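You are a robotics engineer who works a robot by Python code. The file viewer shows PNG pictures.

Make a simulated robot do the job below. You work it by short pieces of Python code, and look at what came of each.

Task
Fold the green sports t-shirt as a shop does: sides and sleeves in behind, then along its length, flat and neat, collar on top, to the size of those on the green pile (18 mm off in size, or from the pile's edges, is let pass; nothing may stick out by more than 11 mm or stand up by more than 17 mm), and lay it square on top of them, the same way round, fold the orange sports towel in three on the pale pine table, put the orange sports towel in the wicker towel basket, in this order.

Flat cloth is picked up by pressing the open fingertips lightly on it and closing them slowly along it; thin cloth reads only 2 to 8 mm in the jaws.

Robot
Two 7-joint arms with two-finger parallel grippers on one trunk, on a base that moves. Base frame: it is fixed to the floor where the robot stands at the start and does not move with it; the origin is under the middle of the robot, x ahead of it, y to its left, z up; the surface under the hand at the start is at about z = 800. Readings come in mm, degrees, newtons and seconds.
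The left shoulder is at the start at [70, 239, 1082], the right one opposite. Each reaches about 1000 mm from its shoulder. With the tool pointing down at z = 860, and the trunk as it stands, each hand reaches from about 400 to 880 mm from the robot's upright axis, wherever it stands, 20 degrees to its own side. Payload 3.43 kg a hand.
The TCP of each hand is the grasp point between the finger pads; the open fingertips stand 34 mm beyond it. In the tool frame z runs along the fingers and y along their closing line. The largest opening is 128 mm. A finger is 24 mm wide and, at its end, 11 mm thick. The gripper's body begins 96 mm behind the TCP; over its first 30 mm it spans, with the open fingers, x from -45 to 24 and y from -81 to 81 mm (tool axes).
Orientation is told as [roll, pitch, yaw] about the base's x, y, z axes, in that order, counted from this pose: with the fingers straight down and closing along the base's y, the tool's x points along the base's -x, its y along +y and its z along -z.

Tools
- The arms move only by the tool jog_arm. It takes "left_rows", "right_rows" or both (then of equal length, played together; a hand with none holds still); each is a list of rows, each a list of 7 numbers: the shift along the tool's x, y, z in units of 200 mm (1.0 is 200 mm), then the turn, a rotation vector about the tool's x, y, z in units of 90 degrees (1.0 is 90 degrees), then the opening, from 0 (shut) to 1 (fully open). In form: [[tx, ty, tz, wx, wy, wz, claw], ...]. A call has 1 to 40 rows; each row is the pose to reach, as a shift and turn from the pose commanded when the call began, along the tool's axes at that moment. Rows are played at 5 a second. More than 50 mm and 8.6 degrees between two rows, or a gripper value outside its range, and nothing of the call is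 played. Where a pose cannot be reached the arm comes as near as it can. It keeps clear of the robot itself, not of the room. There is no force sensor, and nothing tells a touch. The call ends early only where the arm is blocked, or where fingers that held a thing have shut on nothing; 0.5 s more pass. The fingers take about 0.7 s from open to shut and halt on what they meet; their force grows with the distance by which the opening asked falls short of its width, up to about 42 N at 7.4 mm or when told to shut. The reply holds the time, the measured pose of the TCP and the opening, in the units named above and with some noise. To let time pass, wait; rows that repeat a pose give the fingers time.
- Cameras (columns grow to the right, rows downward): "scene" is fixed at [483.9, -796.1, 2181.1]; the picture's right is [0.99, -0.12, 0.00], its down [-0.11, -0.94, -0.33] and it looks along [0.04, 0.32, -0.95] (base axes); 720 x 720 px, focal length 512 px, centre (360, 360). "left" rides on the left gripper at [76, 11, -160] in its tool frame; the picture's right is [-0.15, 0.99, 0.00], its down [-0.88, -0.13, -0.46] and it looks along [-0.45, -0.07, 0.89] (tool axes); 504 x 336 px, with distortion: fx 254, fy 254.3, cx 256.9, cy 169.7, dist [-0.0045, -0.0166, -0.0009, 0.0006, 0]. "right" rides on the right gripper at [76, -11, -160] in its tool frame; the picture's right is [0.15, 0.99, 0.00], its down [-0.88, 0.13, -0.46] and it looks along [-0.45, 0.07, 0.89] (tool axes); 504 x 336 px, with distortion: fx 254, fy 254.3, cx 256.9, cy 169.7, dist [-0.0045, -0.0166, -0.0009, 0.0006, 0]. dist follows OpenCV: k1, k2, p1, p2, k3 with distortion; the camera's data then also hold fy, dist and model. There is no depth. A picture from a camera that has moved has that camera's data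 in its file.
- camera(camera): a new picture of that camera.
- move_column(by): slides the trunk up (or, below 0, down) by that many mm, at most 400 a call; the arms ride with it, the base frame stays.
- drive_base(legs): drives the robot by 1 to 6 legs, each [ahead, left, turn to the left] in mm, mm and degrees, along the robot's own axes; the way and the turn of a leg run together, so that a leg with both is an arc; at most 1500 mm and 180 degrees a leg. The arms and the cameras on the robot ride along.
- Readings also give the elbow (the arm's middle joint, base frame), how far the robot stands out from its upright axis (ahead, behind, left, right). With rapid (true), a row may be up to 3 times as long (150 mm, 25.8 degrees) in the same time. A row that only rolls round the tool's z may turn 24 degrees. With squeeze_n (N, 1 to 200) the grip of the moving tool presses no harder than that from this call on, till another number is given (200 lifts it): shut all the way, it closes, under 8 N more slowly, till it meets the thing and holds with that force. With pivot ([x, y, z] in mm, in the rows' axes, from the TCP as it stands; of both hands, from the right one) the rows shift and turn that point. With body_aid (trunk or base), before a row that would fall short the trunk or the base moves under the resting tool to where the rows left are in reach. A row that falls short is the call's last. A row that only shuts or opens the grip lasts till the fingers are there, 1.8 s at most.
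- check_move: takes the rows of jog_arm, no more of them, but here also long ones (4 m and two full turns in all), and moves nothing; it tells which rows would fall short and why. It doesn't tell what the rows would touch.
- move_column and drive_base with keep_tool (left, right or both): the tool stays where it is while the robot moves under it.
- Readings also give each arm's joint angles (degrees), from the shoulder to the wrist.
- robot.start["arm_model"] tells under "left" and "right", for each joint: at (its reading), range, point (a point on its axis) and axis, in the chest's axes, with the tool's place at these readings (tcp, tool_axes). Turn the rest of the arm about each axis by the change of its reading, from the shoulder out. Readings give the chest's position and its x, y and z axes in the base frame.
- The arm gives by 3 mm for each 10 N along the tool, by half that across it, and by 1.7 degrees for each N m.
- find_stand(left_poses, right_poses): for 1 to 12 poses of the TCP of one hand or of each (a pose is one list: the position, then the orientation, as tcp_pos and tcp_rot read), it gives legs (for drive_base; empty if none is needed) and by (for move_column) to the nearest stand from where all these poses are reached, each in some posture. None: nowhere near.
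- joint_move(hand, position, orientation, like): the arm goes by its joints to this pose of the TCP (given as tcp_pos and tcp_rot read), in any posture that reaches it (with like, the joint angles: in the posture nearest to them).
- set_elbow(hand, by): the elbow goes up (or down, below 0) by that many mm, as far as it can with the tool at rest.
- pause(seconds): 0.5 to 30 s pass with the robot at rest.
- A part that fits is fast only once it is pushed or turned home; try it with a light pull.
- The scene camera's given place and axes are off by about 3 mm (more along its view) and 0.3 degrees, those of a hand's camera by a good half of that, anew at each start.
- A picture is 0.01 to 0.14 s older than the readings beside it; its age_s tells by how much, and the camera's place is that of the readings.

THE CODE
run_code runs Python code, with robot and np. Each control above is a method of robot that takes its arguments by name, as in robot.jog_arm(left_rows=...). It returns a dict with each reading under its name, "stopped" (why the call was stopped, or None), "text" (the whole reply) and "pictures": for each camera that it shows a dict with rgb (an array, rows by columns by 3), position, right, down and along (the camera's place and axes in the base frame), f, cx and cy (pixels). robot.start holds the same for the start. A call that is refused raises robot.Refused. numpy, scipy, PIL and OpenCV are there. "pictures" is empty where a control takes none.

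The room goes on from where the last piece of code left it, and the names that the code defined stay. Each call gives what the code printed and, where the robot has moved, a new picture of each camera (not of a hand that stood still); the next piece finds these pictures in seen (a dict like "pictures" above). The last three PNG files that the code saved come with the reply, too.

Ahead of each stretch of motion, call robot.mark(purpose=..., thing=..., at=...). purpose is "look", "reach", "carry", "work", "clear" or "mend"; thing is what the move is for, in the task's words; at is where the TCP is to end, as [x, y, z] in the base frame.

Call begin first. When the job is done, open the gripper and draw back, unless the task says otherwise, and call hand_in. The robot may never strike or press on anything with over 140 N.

Request:
begin()

```text
The code runs in /workdir/runs/start0.
t: 0.0
left_tcp_pos: [570.3, 47.2, 1101.0]
left_tcp_rot: [-0.1, 0.1, 0.1]
left_finger_gap: 128.1
left_joint angles: [117.8, 19.9, -90.7, 90.1, -63.6, 98.3, -107.9]
left_elbow: [436.0, 355.0, 1275.0]
right_tcp_pos: [437.3, -402.0, 1133.4]
right_tcp_rot: [0.0, 0.1, 0.1]
right_finger_gap: 128.1
right_joint angles: [-9.2, 127.4, 29.3, 111.3, -49.8, 90.5, -145.6]
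right_elbow: [142.0, -570.0, 1347.0]
trunk travel left (down, up): [-562.0, 378.0]
robot x, y, heading: [-2.9, 2.5, -0.0]
stands out: [620.0, 300.0, 420.0, 660.0]
chest position: [3.7, -1.4, 1081.9]
chest axes: [[1.0, 0.0, -0.0034], [0.0, 1.0, 0.0012], [0.0034, -0.0012, 1.0]]
at 0 s; pictures: scene, right, left
```

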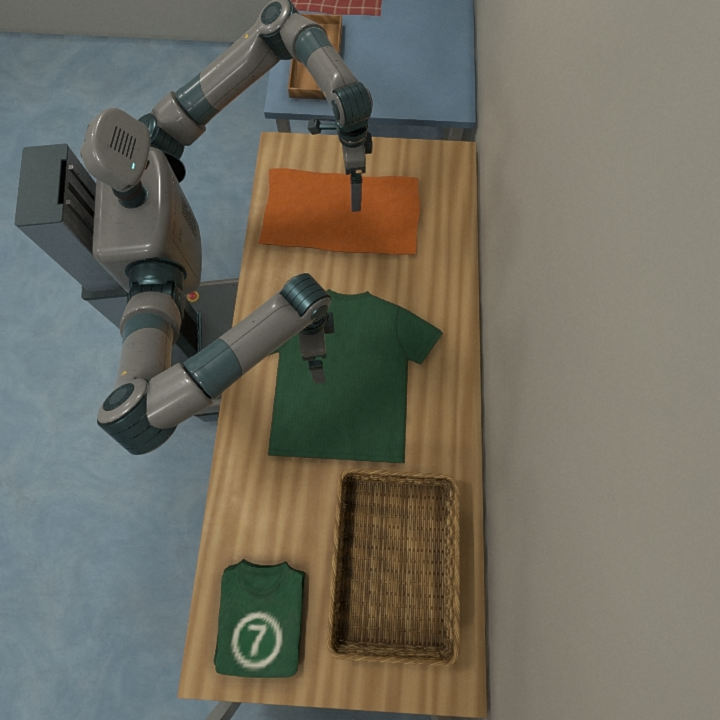

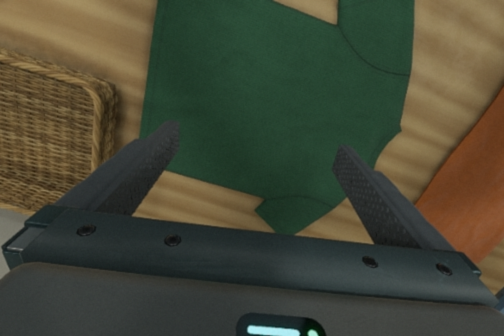

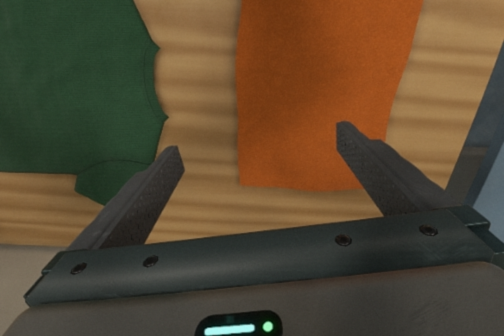

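```python
import numpy as np, cv2
from PIL import Image
S=robot.start
print(S.keys())
for k,v in S['pictures'].items():
    print(k,{a:(b if a!='rgb' else b.shape) for a,b in v.items()})
print(S['arm_model'])
sc=S['pictures']['scene']
def crop(p,box,s,name):
    im=Image.fromarray(p['rgb']).crop(box)
    im=im.resize((int(im.width*s),int(im.height*s)),Image.LANCZOS); im.save(name)
crop(sc,(170,520,500,720),4,'a.png')
crop(sc,(230,260,480,480),5,'b.png')
crop(sc,(230,120,490,280),5,'c.png')
```

```text
dict_keys(['stopped', 'text', 't', 'left_tcp_pos', 'left_tcp_rot', 'left_finger_gap', 'left_joint angles', 'left_elbow', 'right_tcp_pos', 'right_tcp_rot', 'right_finger_gap', 'right_joint angles', 'right_elbow', 'trunk travel left (down, up)', 'robot x, y, heading', 'stands out', 'chest position', 'chest axes', 'pictures', 'arm_model'])
scene {'position': array([ 483.9, -796.1, 2181.1]), 'right': array([ 0.993 , -0.1182,  0.    ]), 'down': array([-0.1118, -0.9389, -0.3254]), 'along': array([ 0.0385,  0.3232, -0.9456]), 'f': 512.5, 'cx': 360.0, 'cy': 360.0, 'age_s': 0.024, 'rgb': (720, 720, 3)}
right {'position': array([ 361.2, -413. , 1293. ]), 'right': array([-0.1486,  0.9889,  0.0014]), 'down': array([0.8811, 0.1318, 0.4543]), 'along': array([ 0.449 ,  0.0688, -0.8909]), 'f': 254.0, 'cx': 256.9, 'cy': 169.7, 'fy': 254.3, 'dist': array([-0.0045, -0.0166, -0.0009,  0.0006,  0.    ]), 'model': 'radial', 'age_s': 0.045, 'rgb': (336, 504, 3)}
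left {'position': array([ 494.8,   58.9, 1262.8]), 'right': array([ 0.1438,  0.9896, -0.0016]), 'down': array([ 0.8821, -0.1274,  0.4534]), 'along': array([ 0.4486, -0.0666, -0.8912]), 'f': 254.0, 'cx': 256.9, 'cy': 169.7, 'fy': 254.3, 'dist': array([-0.0045, -0.0166, -0.0009,  0.0006,  0.    ]), 'model': 'radial', 'age_s': 0.02, 'rgb': (336, 504, 3)}
{'left': {'at': [117.84, 19.93, -90.7, 90.08, -63.64, 98.3, -107.92], 'range': [[-66.0, 170.0], [-23.0, 147.0], [-147.0, 147.0], [2.0, 144.0], [-164.0, 164.0], [-115.0, 115.0], [-172.0, 172.0]], 'point': [[66.3, 164.6, 0.4], [66.3, 240.8, 0.3], [172.9, 284.7, 57.0], [431.8, 356.4, 194.3], [491.8, 266.2, 224.9], [561.7, 51.0, 259.2], [561.9, 50.7, 204.2]], 'axis': [[0.0, -1.0, 0.0012], [-0.47, 0.0011, 0.8827], [-0.8298, -0.3414, -0.4414], [0.4663, 0.0103, -0.8846], [-0.3054, 0.9403, -0.15], [0.951, 0.3093, 0.0029], [-0.0045, 0.0045, 1.0]], 'slides': [False, False, False, False, False, False, False], 'tcp': [562.8, 49.9, 23.2], 'tool_axes': [[-1.0, -0.0017, -0.0045], [-0.0017, 1.0, -0.0045], [0.0045, -0.0045, -1.0]]}, 'right': {'at': [-9.16, 127.37, 29.31, 111.32, -49.75, 90.53, -145.62], 'range': [[-66.0, 170.0], [-23.0, 147.0], [-147.0, 147.0], [2.0, 144.0], [-164.0, 164.0], [-115.0, 115.0], [-172.0, 172.0]], 'point': [[66.3, -161.9, 0.8], [66.3, -238.1, 0.9], [78.5, -340.1, 78.1], [136.9, -568.5, 266.3], [239.5, -528.2, 288.8], [428.2, -398.7, 291.7], [428.5, -398.8, 236.7]], 'axis': [[0.0, -1.0, 0.0012], [-0.9878, 0.0002, 0.1559], [0.0946, -0.794, 0.6005], [-0.3756, 0.5302, 0.7602], [0.8244, 0.5658, 0.0127], [-0.5658, 0.8245, -0.0047], [0.0055, -0.002, -1.0]], 'slides': [False, False, False, False, False, False, False], 'tcp': [429.5, -399.1, 55.7], 'tool_axes': [[-1.0, -0.0014, -0.0055], [-0.0014, 1.0, -0.002], [0.0055,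 -0.002, -1.0]]}}
at 0 s; pictures: a.png, b.png, c.png
```

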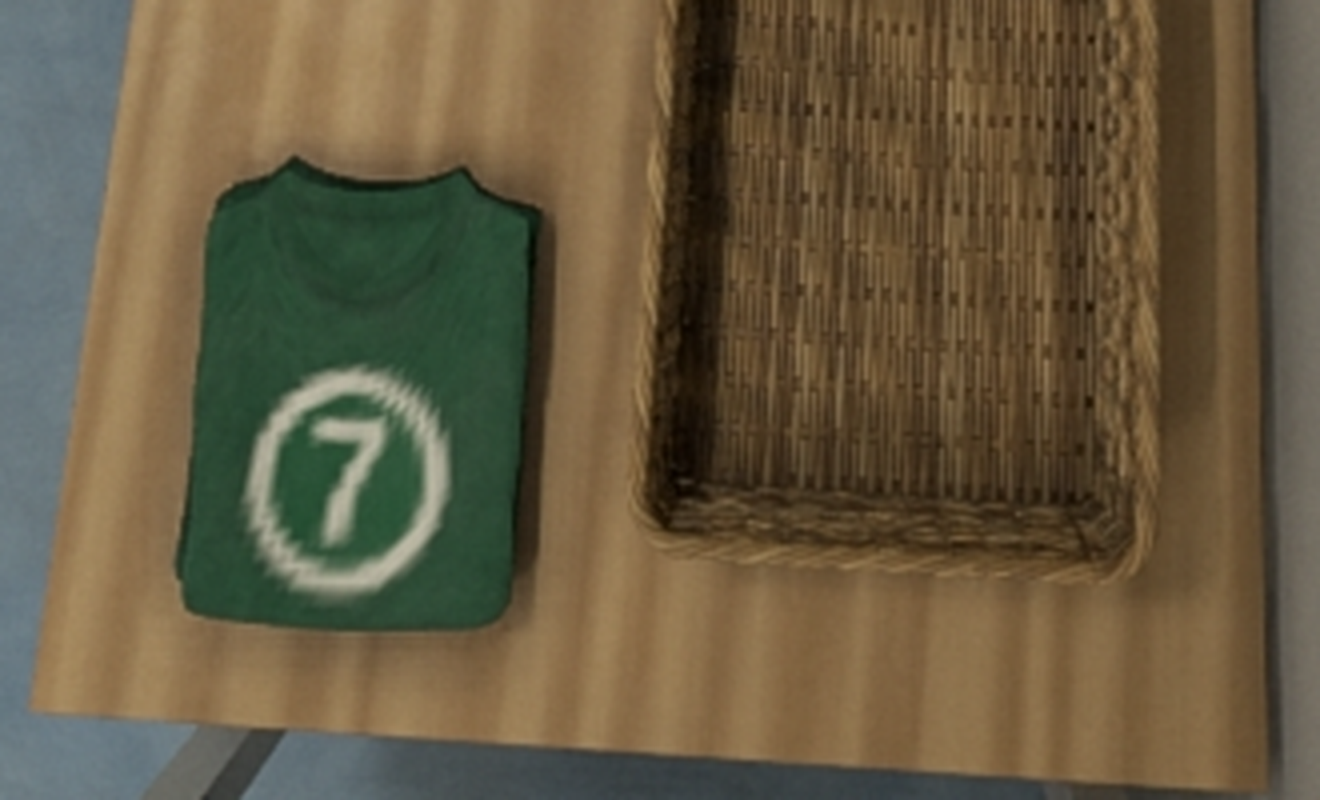

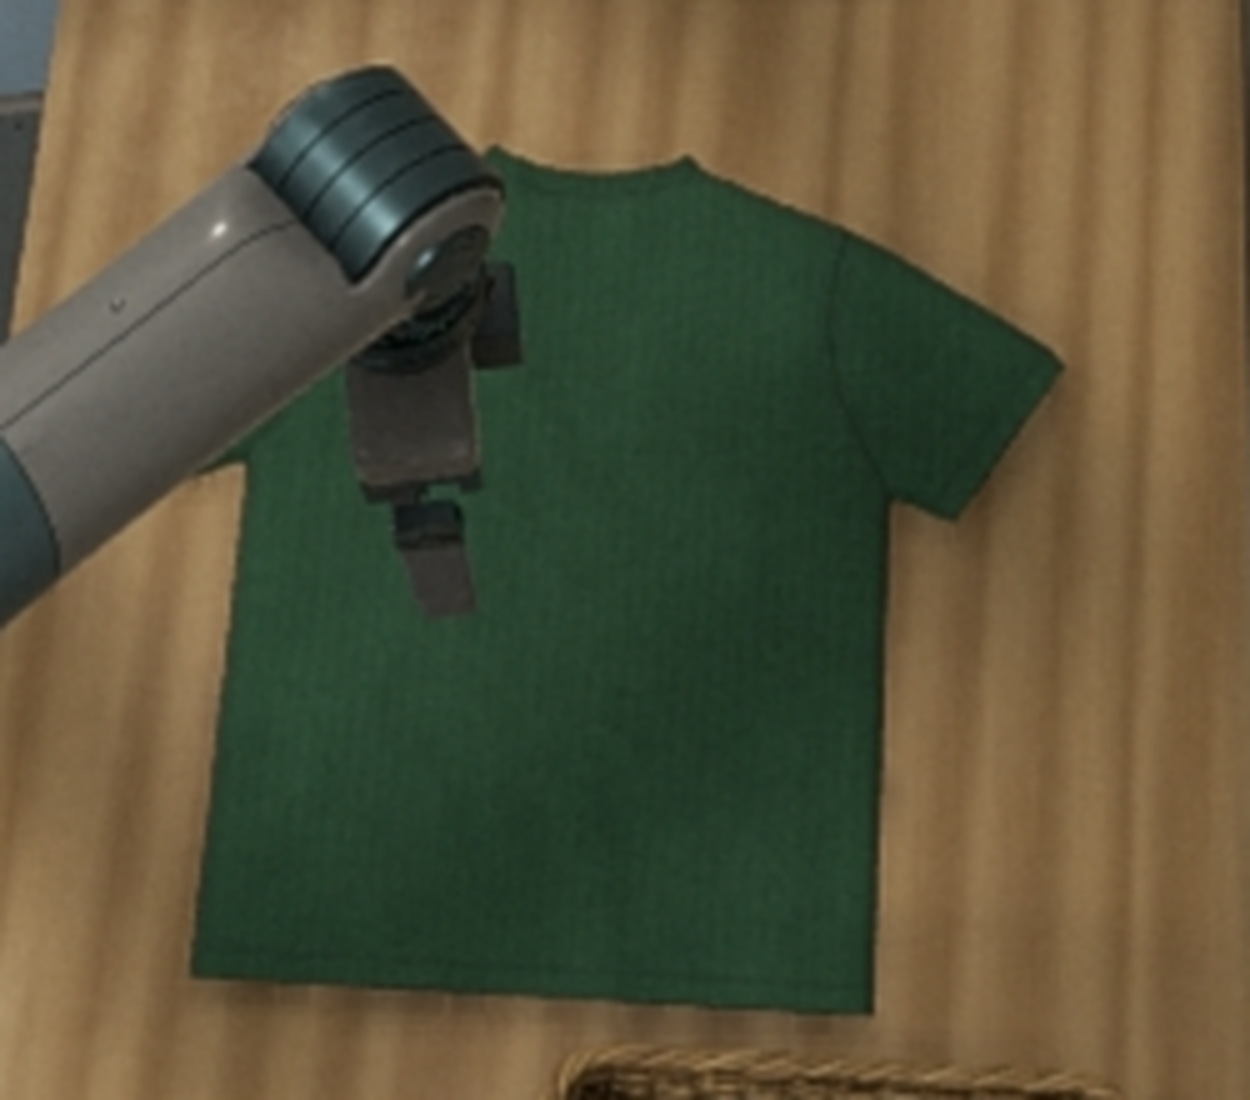

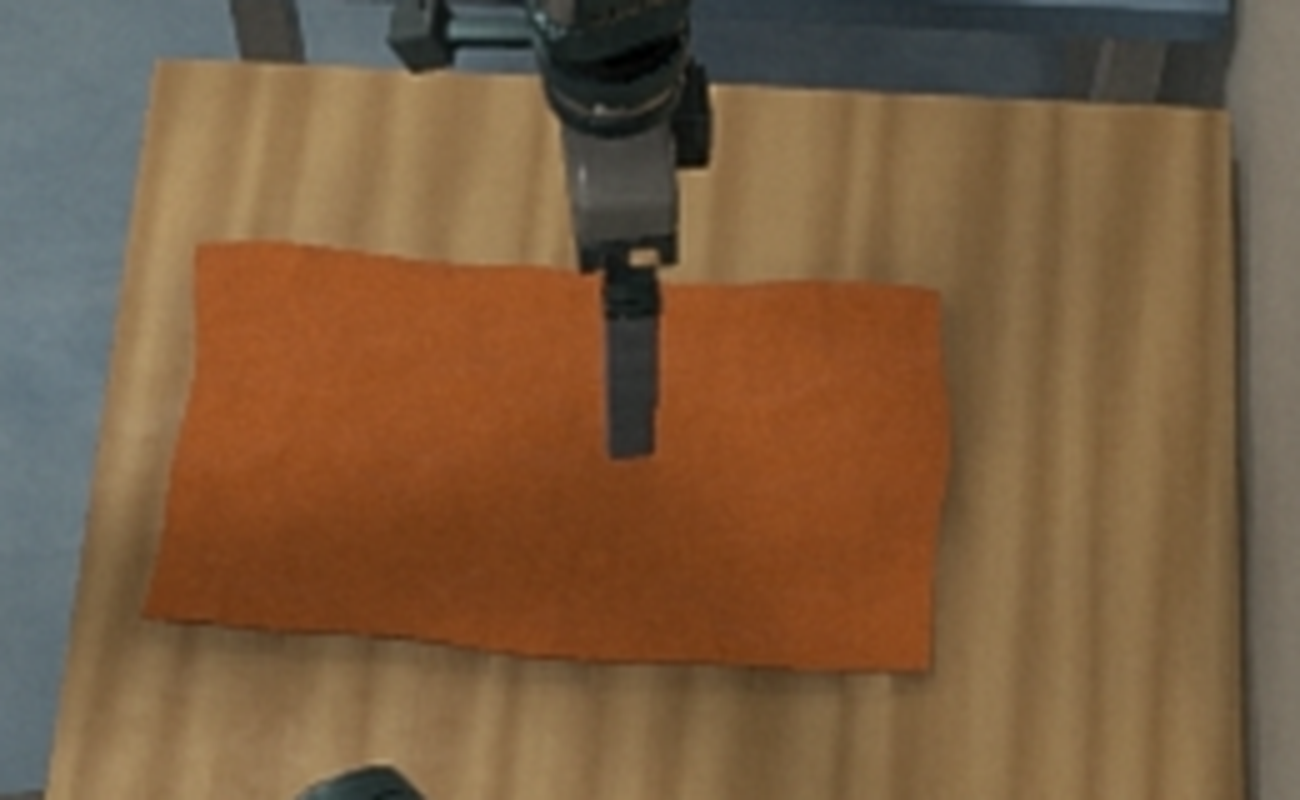

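```python
def proj(p,P):
    P=np.asarray(P,float); d=P-p['position']
    x=d@p['right']; y=d@p['down']; z=d@p['along']
    x=x/z; y=y/z
    if 'dist' in p and p['dist'] is not None:
        k1,k2,p1,p2,k3=p['dist']; r2=x*x+y*y
        rad=1+k1*r2+k2*r2*r2+k3*r2**3
        x,y=x*rad+2*p1*x*y+p2*(r2+2*x*x), y*rad+p1*(r2+2*y*y)+2*p2*x*y
    return np.stack([p['cx']+p['f']*x,p['cy']+p.get('fy',p['f'])*y],-1)
def ray(p,uv):
    uv=np.asarray(uv,float).reshape(-1,2)
    K=np.array([[p['f'],0,p['cx']],[0,p.get('fy',p['f']),p['cy']],[0,0,1]])
    D=np.array(p['dist']) if p.get('dist') is not None else np.zeros(5)
    n=cv2.undistortPoints(uv.reshape(-1,1,2),K,D).reshape(-1,2)
    d=n[:,:1]*p['right']+n[:,1:]*p['down']+p['along']
    return d
def bp(p,uv,z=800):
    d=ray(p,uv); t=(z-p['position'][2])/d[:,2]
    return (p['position']+d*t[:,None]).squeeze()
def tri(ps,uvs):
    A=np.zeros((3,3)); b=np.zeros(3); ds=[]
    for p,uv in zip(ps,uvs):
        d=ray(p,uv)[0]; d/=np.linalg.norm(d); M=np.eye(3)-np.outer(d,d); A+=M; b+=M@p['position']; ds.append(M)
    X=np.linalg.solve(A,b)
    return X,[np.linalg.norm(M@(X-p['position'])) for M,p in zip(ds,ps)]
def ortho(p,x0,x1,y0,y1,z=800,s=2,name=None,grid=50,gain=1.0,pts=None):
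    xs=x0+np.arange(int((x1-x0)*s))/s; ys=y1-np.arange(int((y1-y0)*s))/s
    X,Y=np.meshgrid(xs,ys); P=np.stack([X,Y,np.full_like(X,z)],-1)
    uv=proj(p,P).astype(np.float32)
    d=(P-p['position']); zz=d@p['along']; rr=np.hypot(d@p['right'],d@p['down'])/np.maximum(zz,1e-6)
    bad=(zz<=0)|(rr>1.5)
    uv[bad]=-100
    im=cv2.remap(p['rgb'],uv[...,0],uv[...,1],cv2.INTER_CUBIC)
    raw=im.copy()
    im=np.clip(im.astype(float)*gain,0,255).astype(np.uint8)
    if grid:
        ov=im.copy()
        for x in range(int(np.ceil(x0/grid)*grid),int(x1),grid):
            c=int(round((x-x0)*s)); cv2.line(ov,(c,0),(c,im.shape[0]),(255,255,255),1)
        for y in range(int(np.ceil(y0/grid)*grid),int(y1),grid):
            r=int(round((y1-y)*s)); cv2.line(ov,(0,r),(im.shape[1],r),(255,255,255),1)
        im=cv2.addWeighted(ov,0.25,im,0.75,0)
        for x in range(int(np.ceil(x0/grid)*grid),int(x1),grid):
            cv2.putText(im,str(x),(int((x-x0)*s)+2,12),cv2.FONT_HERSHEY_SIMPLEX,0.42,(255,255,0),1,cv2.LINE_AA)
        for y in range(int(np.ceil(y0/grid)*grid),int(y1),grid):
            cv2.putText(im,str(y),(2,int((y1-y)*s)-2),cv2.FONT_HERSHEY_SIMPLEX,0.42,(255,255,0),1,cv2.LINE_AA)
    if pts is not None:
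        for q in pts: cv2.circle(im,(int(round((q[0]-x0)*s)),int(round((y1-q[1])*s))),3,(255,0,255),-1)
    if name: Image.fromarray(im).save(name)
    return raw
P0=S['pictures']
ortho(sc,150,1050,-1350,600,s=0.7,name='a.png',grid=100,gain=1.3);
ortho(P0['right'],200,950,-700,100,s=1.4,name='b.png',gain=1.3);
ortho(P0['left'],200,950,-400,500,s=1.4,name='c.png',gain=1.3);
```

```text
at 0 s; pictures: a.png, b.png, c.png
```

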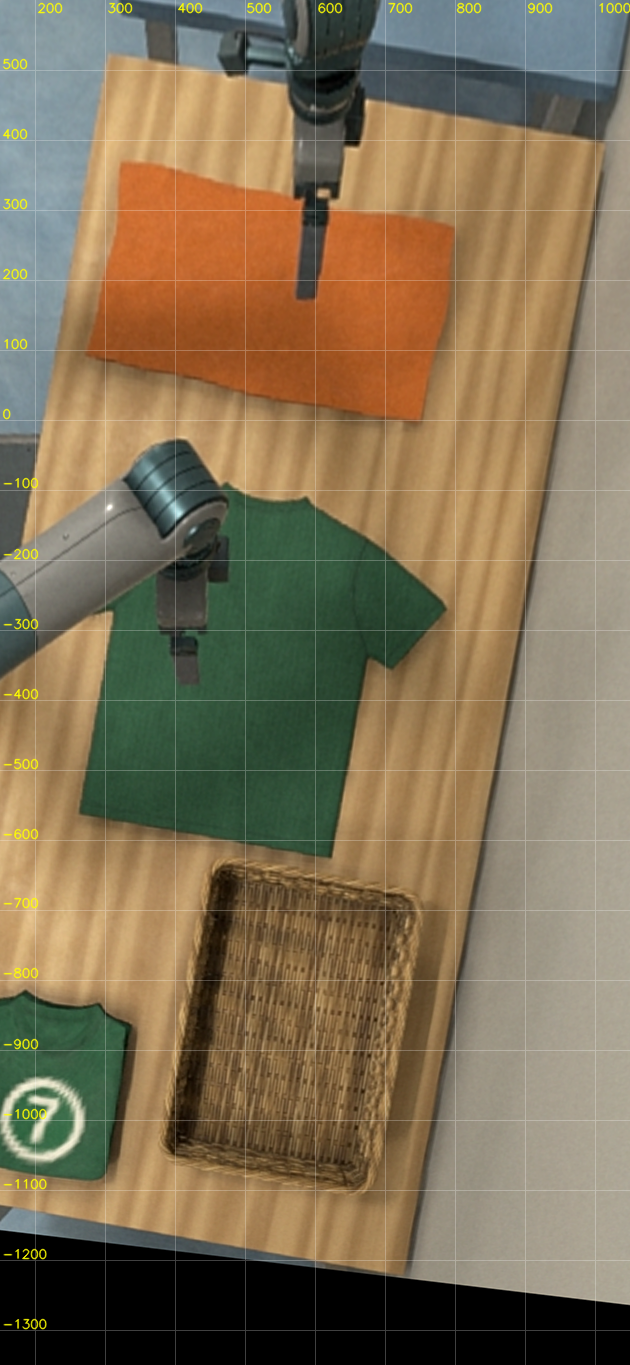

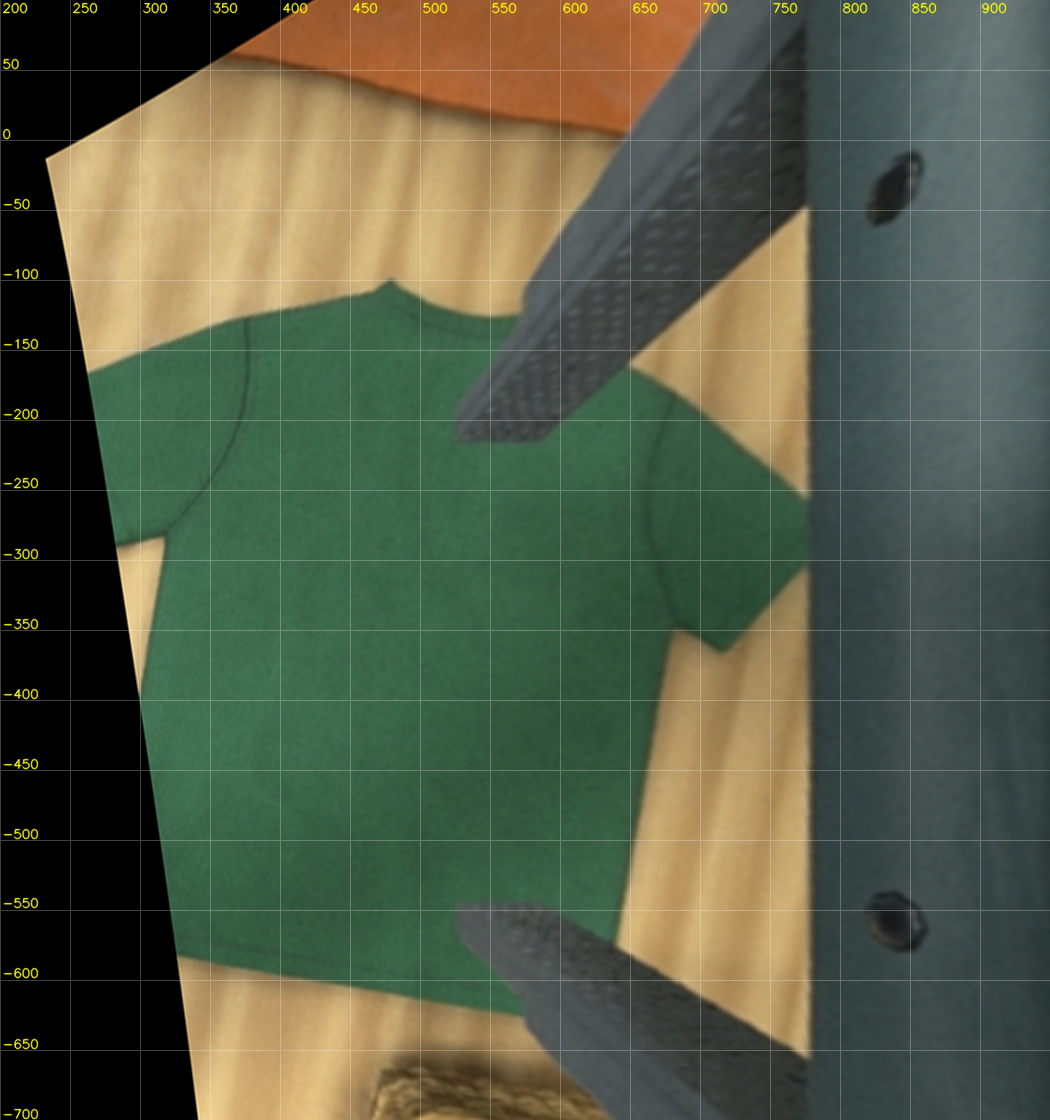

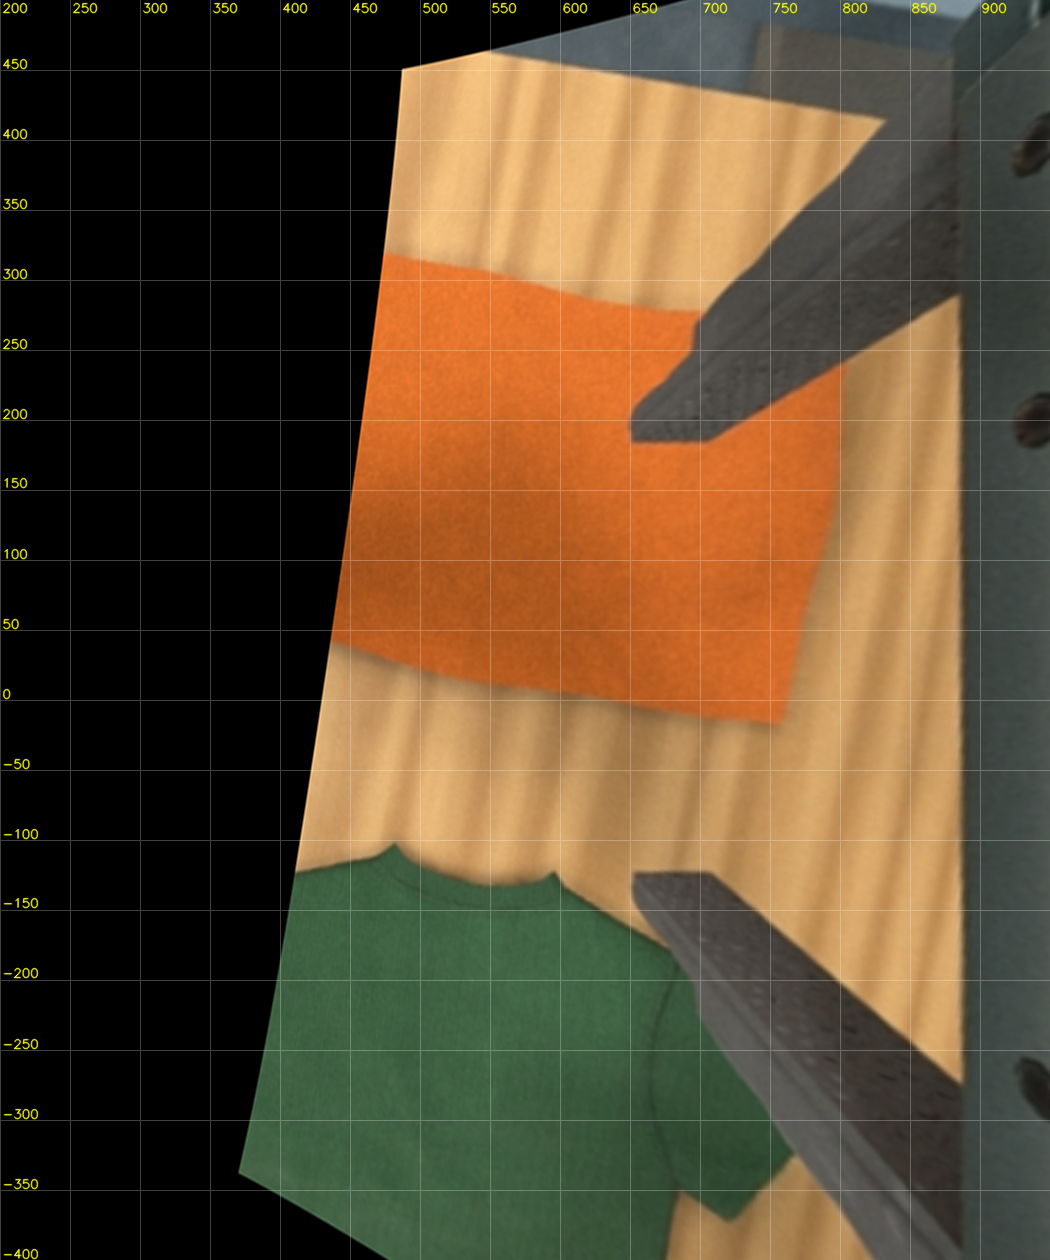

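```python
def avg(cam,n=6):
    ps=[robot.camera(camera=cam)['pictures'][cam] for _ in range(n)]
    p=dict(ps[0]); p['rgb']=np.mean([q['rgb'] for q in ps],0).round().astype(np.uint8)
    for k in ['position','right','down','along']: p[k]=np.mean([q[k] for q in ps],0)
    return p
A0={c:avg(c) for c in ['scene','left','right']}
for c in A0: print(c,A0[c]['position'],A0[c]['along'])
crop(A0['left'],(0,0,504,336),3,'a.png'); crop(A0['right'],(0,0,504,336),3,'b.png')
```

```text
scene [ 483.9 -796.1 2181.1] [ 0.0385  0.3232 -0.9456]
left [ 494.8   58.9 1262.8] [ 0.4486 -0.0666 -0.8912]
right [ 361.2 -413.  1293. ] [ 0.449   0.0688 -0.8909]
at 0 s; pictures: a.png, b.png
```

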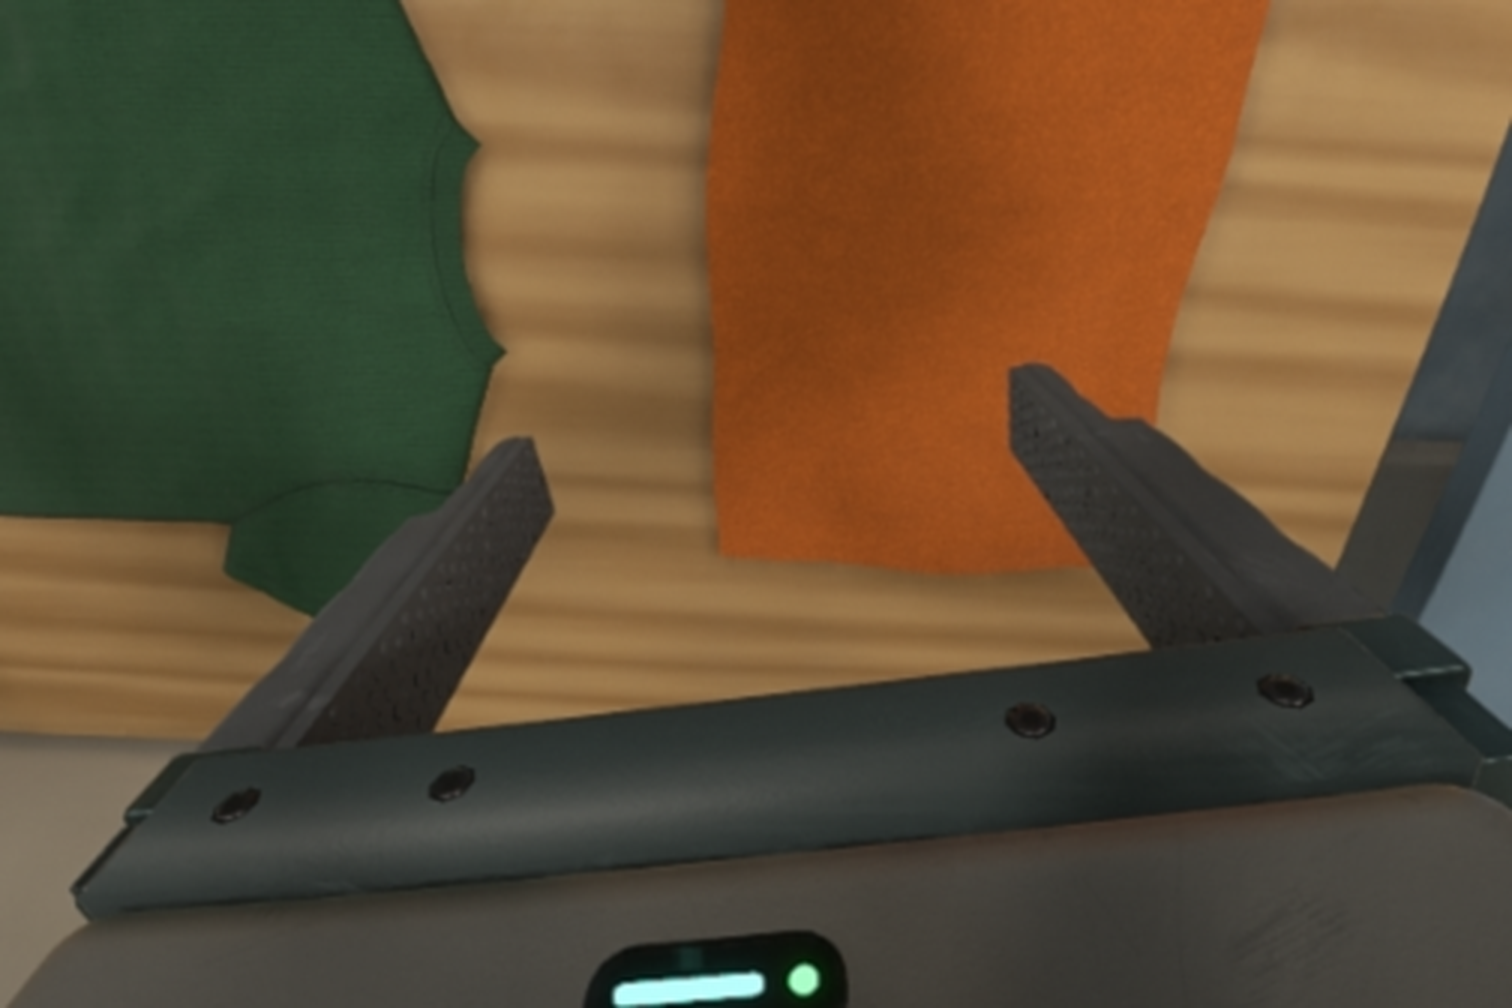

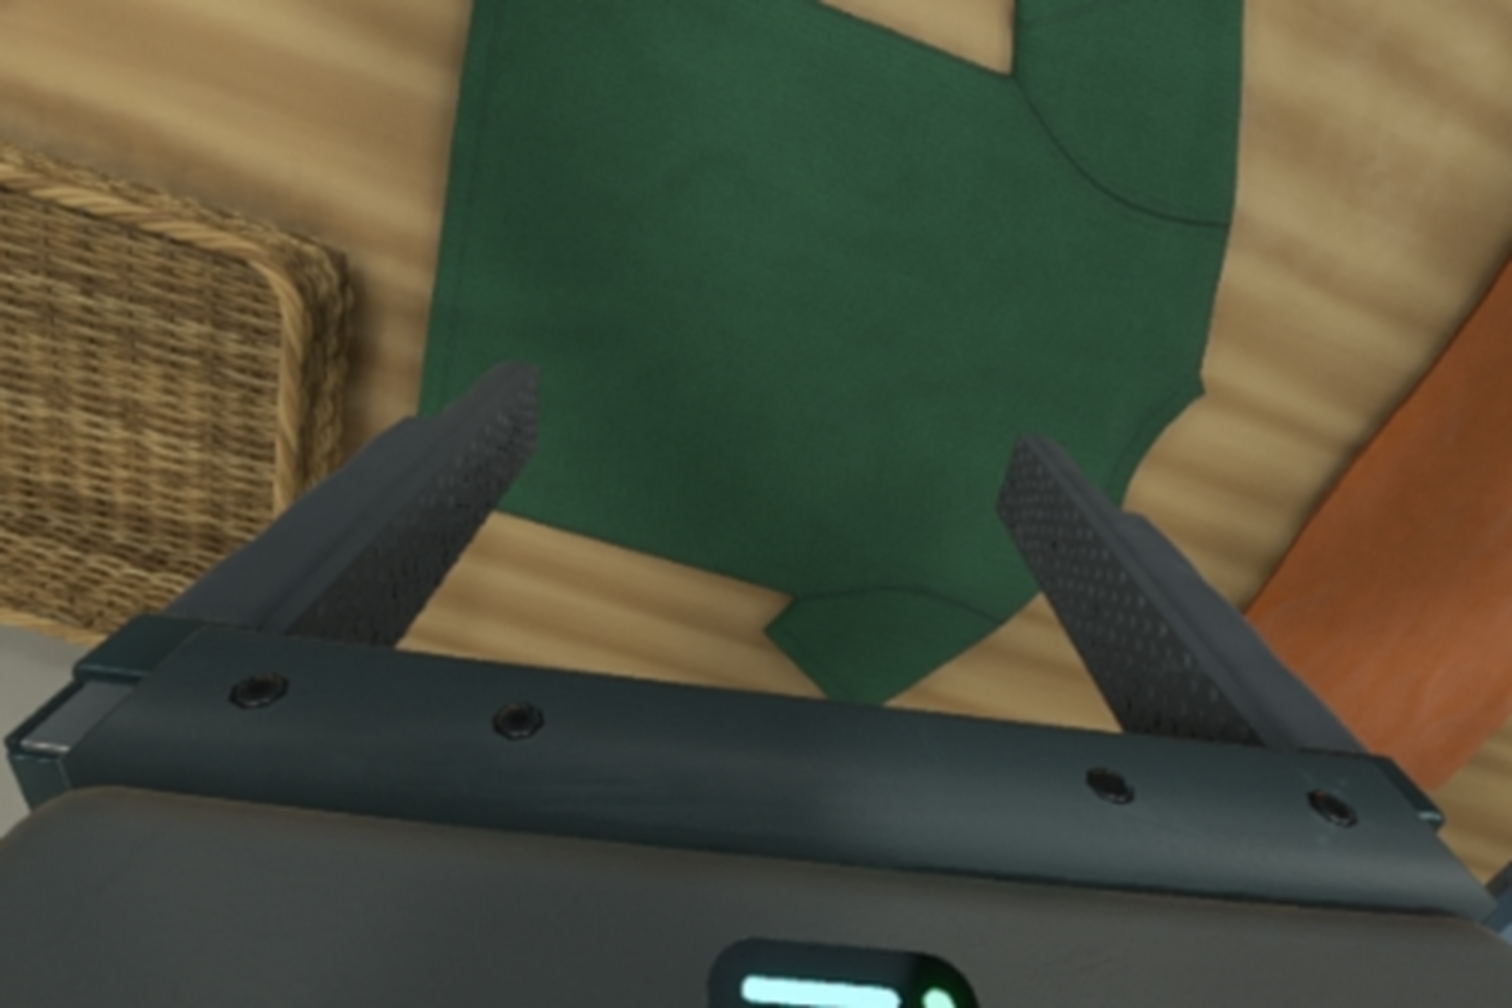

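```python
from scipy.spatial.transform import Rotation as Rot
from scipy.optimize import least_squares
np.set_printoptions(precision=1,suppress=True,linewidth=160)
def up(X,Y,s,x0=0,y0=0): return np.array([x0+(X+.5)/s-.5,y0+(Y+.5)/s-.5])
obs={'cn':dict(left=up(480,145,3),right=up(1204,394,3),scene=up(494,146,5,230,260)),
'cf':dict(left=up(506,352,3),scene=up(689,155,5,230,260)),
'af':dict(left=up(231,524,3),right=up(793,595,3),scene=up(890,497,5,230,260)),
'sf':dict(left=up(224,571,3),right=up(764,631,3),scene=up(955,520,5,230,260)),
'an':dict(right=up(1014,76,3),scene=up(245,461,5,230,260)),
'tw':dict(left=up(722,555,3),scene=up(931,670,5,230,120))}
for k,o in obs.items():
    print(k,{c:bp(A0[c],o[c],802) for c in o})
    if 'left' in o and 'right' in o: print('   tri',tri([A0['left'],A0['right']],[o['left'],o['right']]))
```

```text
cn {'left': array([ 482.3, -101.6,  802. ]), 'right': array([ 479.1, -100.3,  802. ]), 'scene': array([472.9, -90.1, 802. ])}
   tri (array([ 480.7, -100.9,  802.4]), [np.float64(1.705902713623893), np.float64(1.7059027136238663)])
cf {'left': array([ 595.6, -121.6,  802. ]), 'scene': array([ 587.9, -109.8,  802. ])}
af {'left': array([ 684.2, -347.2,  802. ]), 'right': array([ 678.4, -348.1,  802. ]), 'scene': array([ 675. , -337.8,  802. ])}
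   tri (array([ 682.9, -348. ,  799.4]), [np.float64(2.3200913594780856), np.float64(2.3200913594781976)])
sf {'left': array([ 719.3, -370. ,  802. ]), 'right': array([ 715.1, -365.2,  802. ]), 'scene': array([ 709.6, -355.8,  802. ])}
   tri (array([ 715.6, -365.8,  805. ]), [np.float64(2.142605047440512), np.float64(2.14260504744043)])
an {'right': array([ 318. , -281.1,  802. ]), 'scene': array([ 311.7, -272.6,  802. ])}
tw {'left': array([756.6, -15. , 802. ]), 'scene': array([750.6,  -2.5, 802. ])}
at 0 s; pictures: none, as the robot has not moved
```

```python
W={k:np.mean([bp(A0[c],o[c],802) for c in o if c!='scene'],0) for k,o in obs.items()}
def fixcam(p,x):
    q=dict(p); R=Rot.from_rotvec(np.radians(x[:3])).as_matrix()
    for k in ['right','down','along']: q[k]=R@p[k]
    q['position']=p['position']+x[3:6]; return q
def res(x):
    q=fixcam(A0['scene'],x)
    return np.concatenate([np.concatenate([(proj(q,W[k])-obs[k]['scene'])/0.6 for k in W]),x[:3]/0.3,x[3:5]/3,x[5:]/5])
xs=least_squares(res,np.zeros(6)).x; print(np.round(xs,3).tolist(),res(xs))
def SC(p): return fixcam(p,xs)
sc0=SC(A0['scene'])
tc=[bp(sc0,q) for q in [up(157,59,5,230,120),up(1228,108,5,230,120),up(1268,790,4,170,520),up(29,710,4,170,520)]]
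print('table',np.array(tc))
for i in range(4):
    d=tc[(i+1)%4]-tc[i]; print(np.linalg.norm(d),np.degrees(np.arctan2(d[1],d[0])))
sh={k:bp(sc0,up(*v,5,230,260),802) for k,v in dict(cn=(494,146),cf=(689,155),tipf=(1064,368),sf=(955,520),af=(890,497),hf=(873,1015),hn=(191,975),an=(245,461),shf=(846,234)).items()}
for k in sh: print(k,sh[k])
for a,b in [('hn','hf'),('an','af'),('cn','cf'),('hf','af'),('hn','an')]:
    d=sh[b]-sh[a]; print(a,b,np.linalg.norm(d),np.degrees(np.arctan2(d[1],d[0])))
```

```text
[-0.327, -0.159, -0.218, 1.085, -1.158, 0.201] [ 0.2 -0.1  0.4  0.3 -0.1 -0.3  0.9  0.6 -0.6 -0.6 -0.6  0.3 -1.1 -0.5 -0.7  0.4 -0.4  0. ]
table [[  316.3   507.8   800. ]
 [ 1021.1   382.6   800. ]
 [  730.4 -1231.5   800. ]
 [   23.1 -1103.8   800. ]]
715.888773119572 -10.070784126910134
1640.0771925551278 -100.21188501281328
718.6689898278416 169.7688931348726
1638.0754535190713 79.6907954021346
cn [ 480.5 -101.   802. ]
cf [ 595.1 -120.9  802. ]
tipf [ 793.3 -282.3  802. ]
sf [ 715.9 -366.2  802. ]
af [ 681.4 -348.1  802. ]
hf [ 628.2 -635.1  802. ]
hn [ 269.5 -569.9  802. ]
an [ 319.  -282.2  802. ]
shf [ 680.4 -183.1  802. ]
hn hf 364.6516498627043 -10.303109520414703
an af 368.36739528215253 -10.317541248301932
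cn cf 116.35577097565043 -9.831475496179843
hf af 291.8341852017268 79.51031514403385
hn an 291.93852089821996 80.23963922389831
at 0 s; pictures: none, as the robot has not moved
```

```python
TH=-10.2; O=np.array([448.9,-602.5,0.])
RT=Rot.from_euler('z',TH,degrees=True).as_matrix()
def T2B(q): return np.asarray(q,float)@RT.T+O
def B2T(P): return (np.asarray(P,float)-O)@RT
def omap(p,u0,u1,v0,v1,z=802,s=2,name=None,grid=50,gain=1.3,pts=None,lines=None):
    q=dict(p); q['position']=B2T(p['position'])
    for k in ['right','down','along']: q[k]=p[k]@RT
    return ortho(q,u0,u1,v0,v1,z=z,s=s,name=name,grid=grid,gain=gain,pts=pts)
def bt(p,uv,z=802): return B2T(bp(p,uv,z))
for k in sh: print(k,B2T(sh[k]))
print('table',B2T(tc)); print('robot',B2T([0,0,0]),'cam',B2T(sc0['position']))
omap(sc0,-360,-40,-600,-220,z=830,s=3,name='a.png',grid=20,gain=1.6)
omap(sc0,-350,400,-600,1100,z=802,s=0.8,name='b.png',grid=100)
crop(sc0,(200,545,320,690),8,'c.png')
```

```text
cn [-57.7 499.1 802. ]
cf [ 58.6 499.9 802. ]
tipf [282.3 376.1 802. ]
sf [220.9 279.8 802. ]
af [183.8 291.5 802. ]
hf [182.3  -0.3 802. ]
hn [-182.4    0.3  802. ]
an [-184.6  292.3  802. ]
shf [153.6 453.8 802. ]
table [[-327.1 1069.2  800. ]
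 [ 388.7 1070.9  800. ]
 [ 388.4 -569.2  800. ]
 [-330.3 -568.8  800. ]]
robot [-548.5  513.5    0. ] cam [  70.  -185.3 2181.3]
at 0 s; pictures: a.png, b.png, c.png
```

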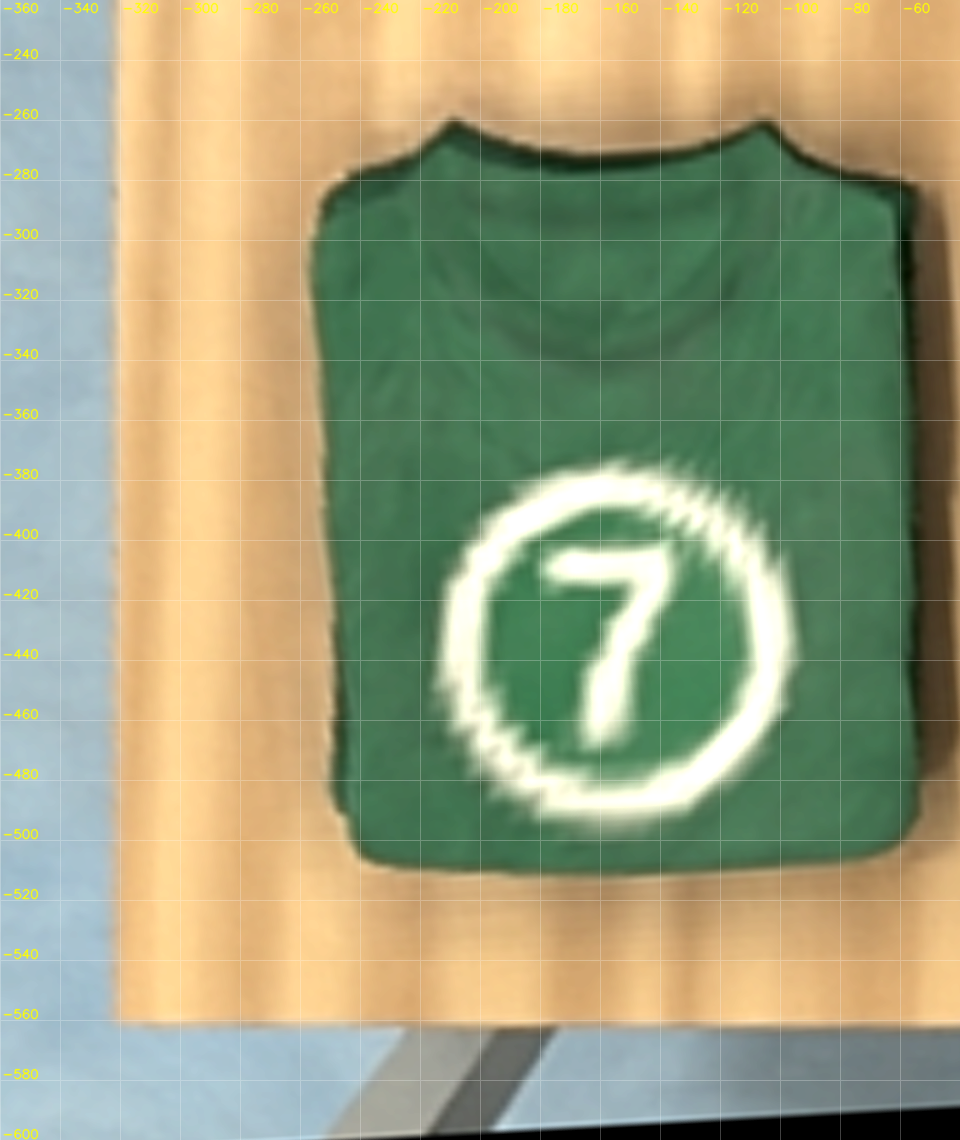

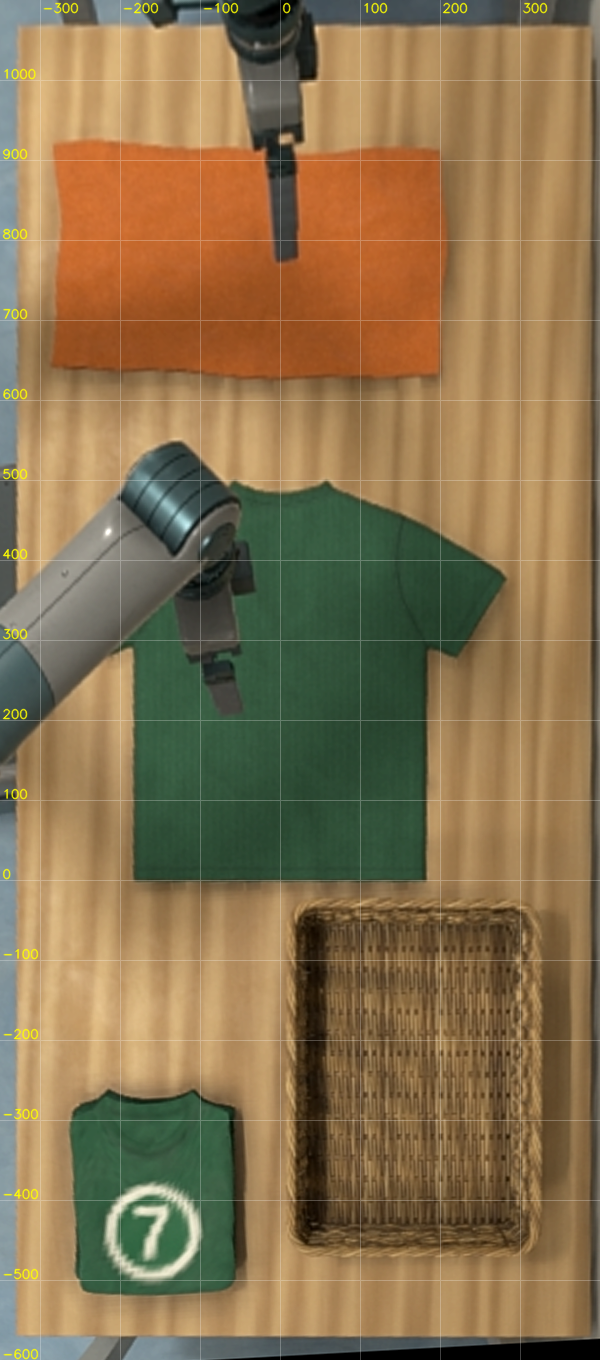

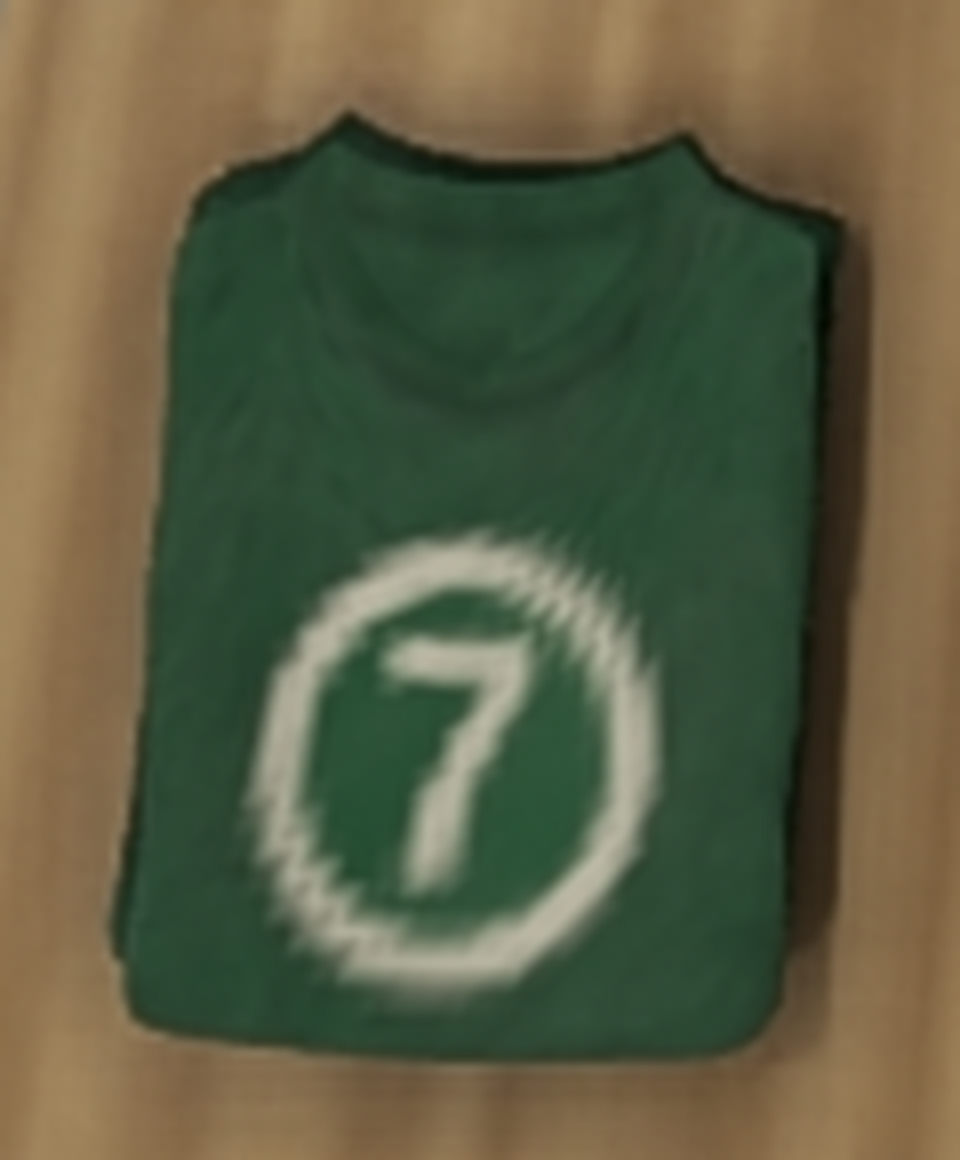

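```python
rs=[robot.camera(camera='left') for _ in range(8)]
print(rs[0]['text'])
for k in ['left_tcp_pos','left_tcp_rot','right_tcp_pos','right_tcp_rot','robot x, y, heading','chest position']:
    a=np.array([r[k] for r in rs]); print(k,np.round(a.mean(0),2).tolist(),np.round(a.std(0),2).tolist())
R0=np.diag([-1.,1,-1])
def rpy2R(r): return Rot.from_euler('xyz',r,degrees=True).as_matrix()@R0
def R2rpy(R): return Rot.from_matrix(R@R0.T).as_euler('xyz',degrees=True)
def Rz(a): return Rot.from_euler('z',a,degrees=True).as_matrix()
def Rv(a): return Rot.from_euler('y',a,degrees=True).as_matrix()   # +a: body leans to +u
def Ru(a): return Rot.from_euler('x',-a,degrees=True).as_matrix()  # +a: body leans to +v
def ori(yaw,lu=0,lv=0): return Rv(lu)@Ru(lv)@Rz(yaw)@R0   # in table axes
TIP=34
def tcpB(tip,R): return T2B(np.asarray(tip,float)-TIP*R[:,2]), RT@R
def pose6(tip,R):
    p,Rb=tcpB(tip,R); return list(map(float,np.r_[p,R2rpy(Rb)]))
L=[pose6([255,362,800],ori(90)),pose6([-50,362,810],ori(90,-30)),pose6([-255,362,800],ori(90)),pose6([50,362,810],ori(90,30))]
Rr=[pose6([160,45,800],ori(-90)),pose6([45,45,810],ori(-90,-30)),pose6([-160,45,800],ori(-90)),pose6([-45,45,810],ori(-90,30))]
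print(robot.find_stand(left_poses=L,right_poses=Rr)['text'])
```

```text
taken
Traceback (most recent call last):
  File "code7", line 5, in <module>
    a=np.array([r[k] for r in rs]); print(k,np.round(a.mean(0),2).tolist(),np.round(a.std(0),2).tolist())
                ~^^^
KeyError: 'left_tcp_pos'
at 0 s; pictures: none, as the robot has not moved
```

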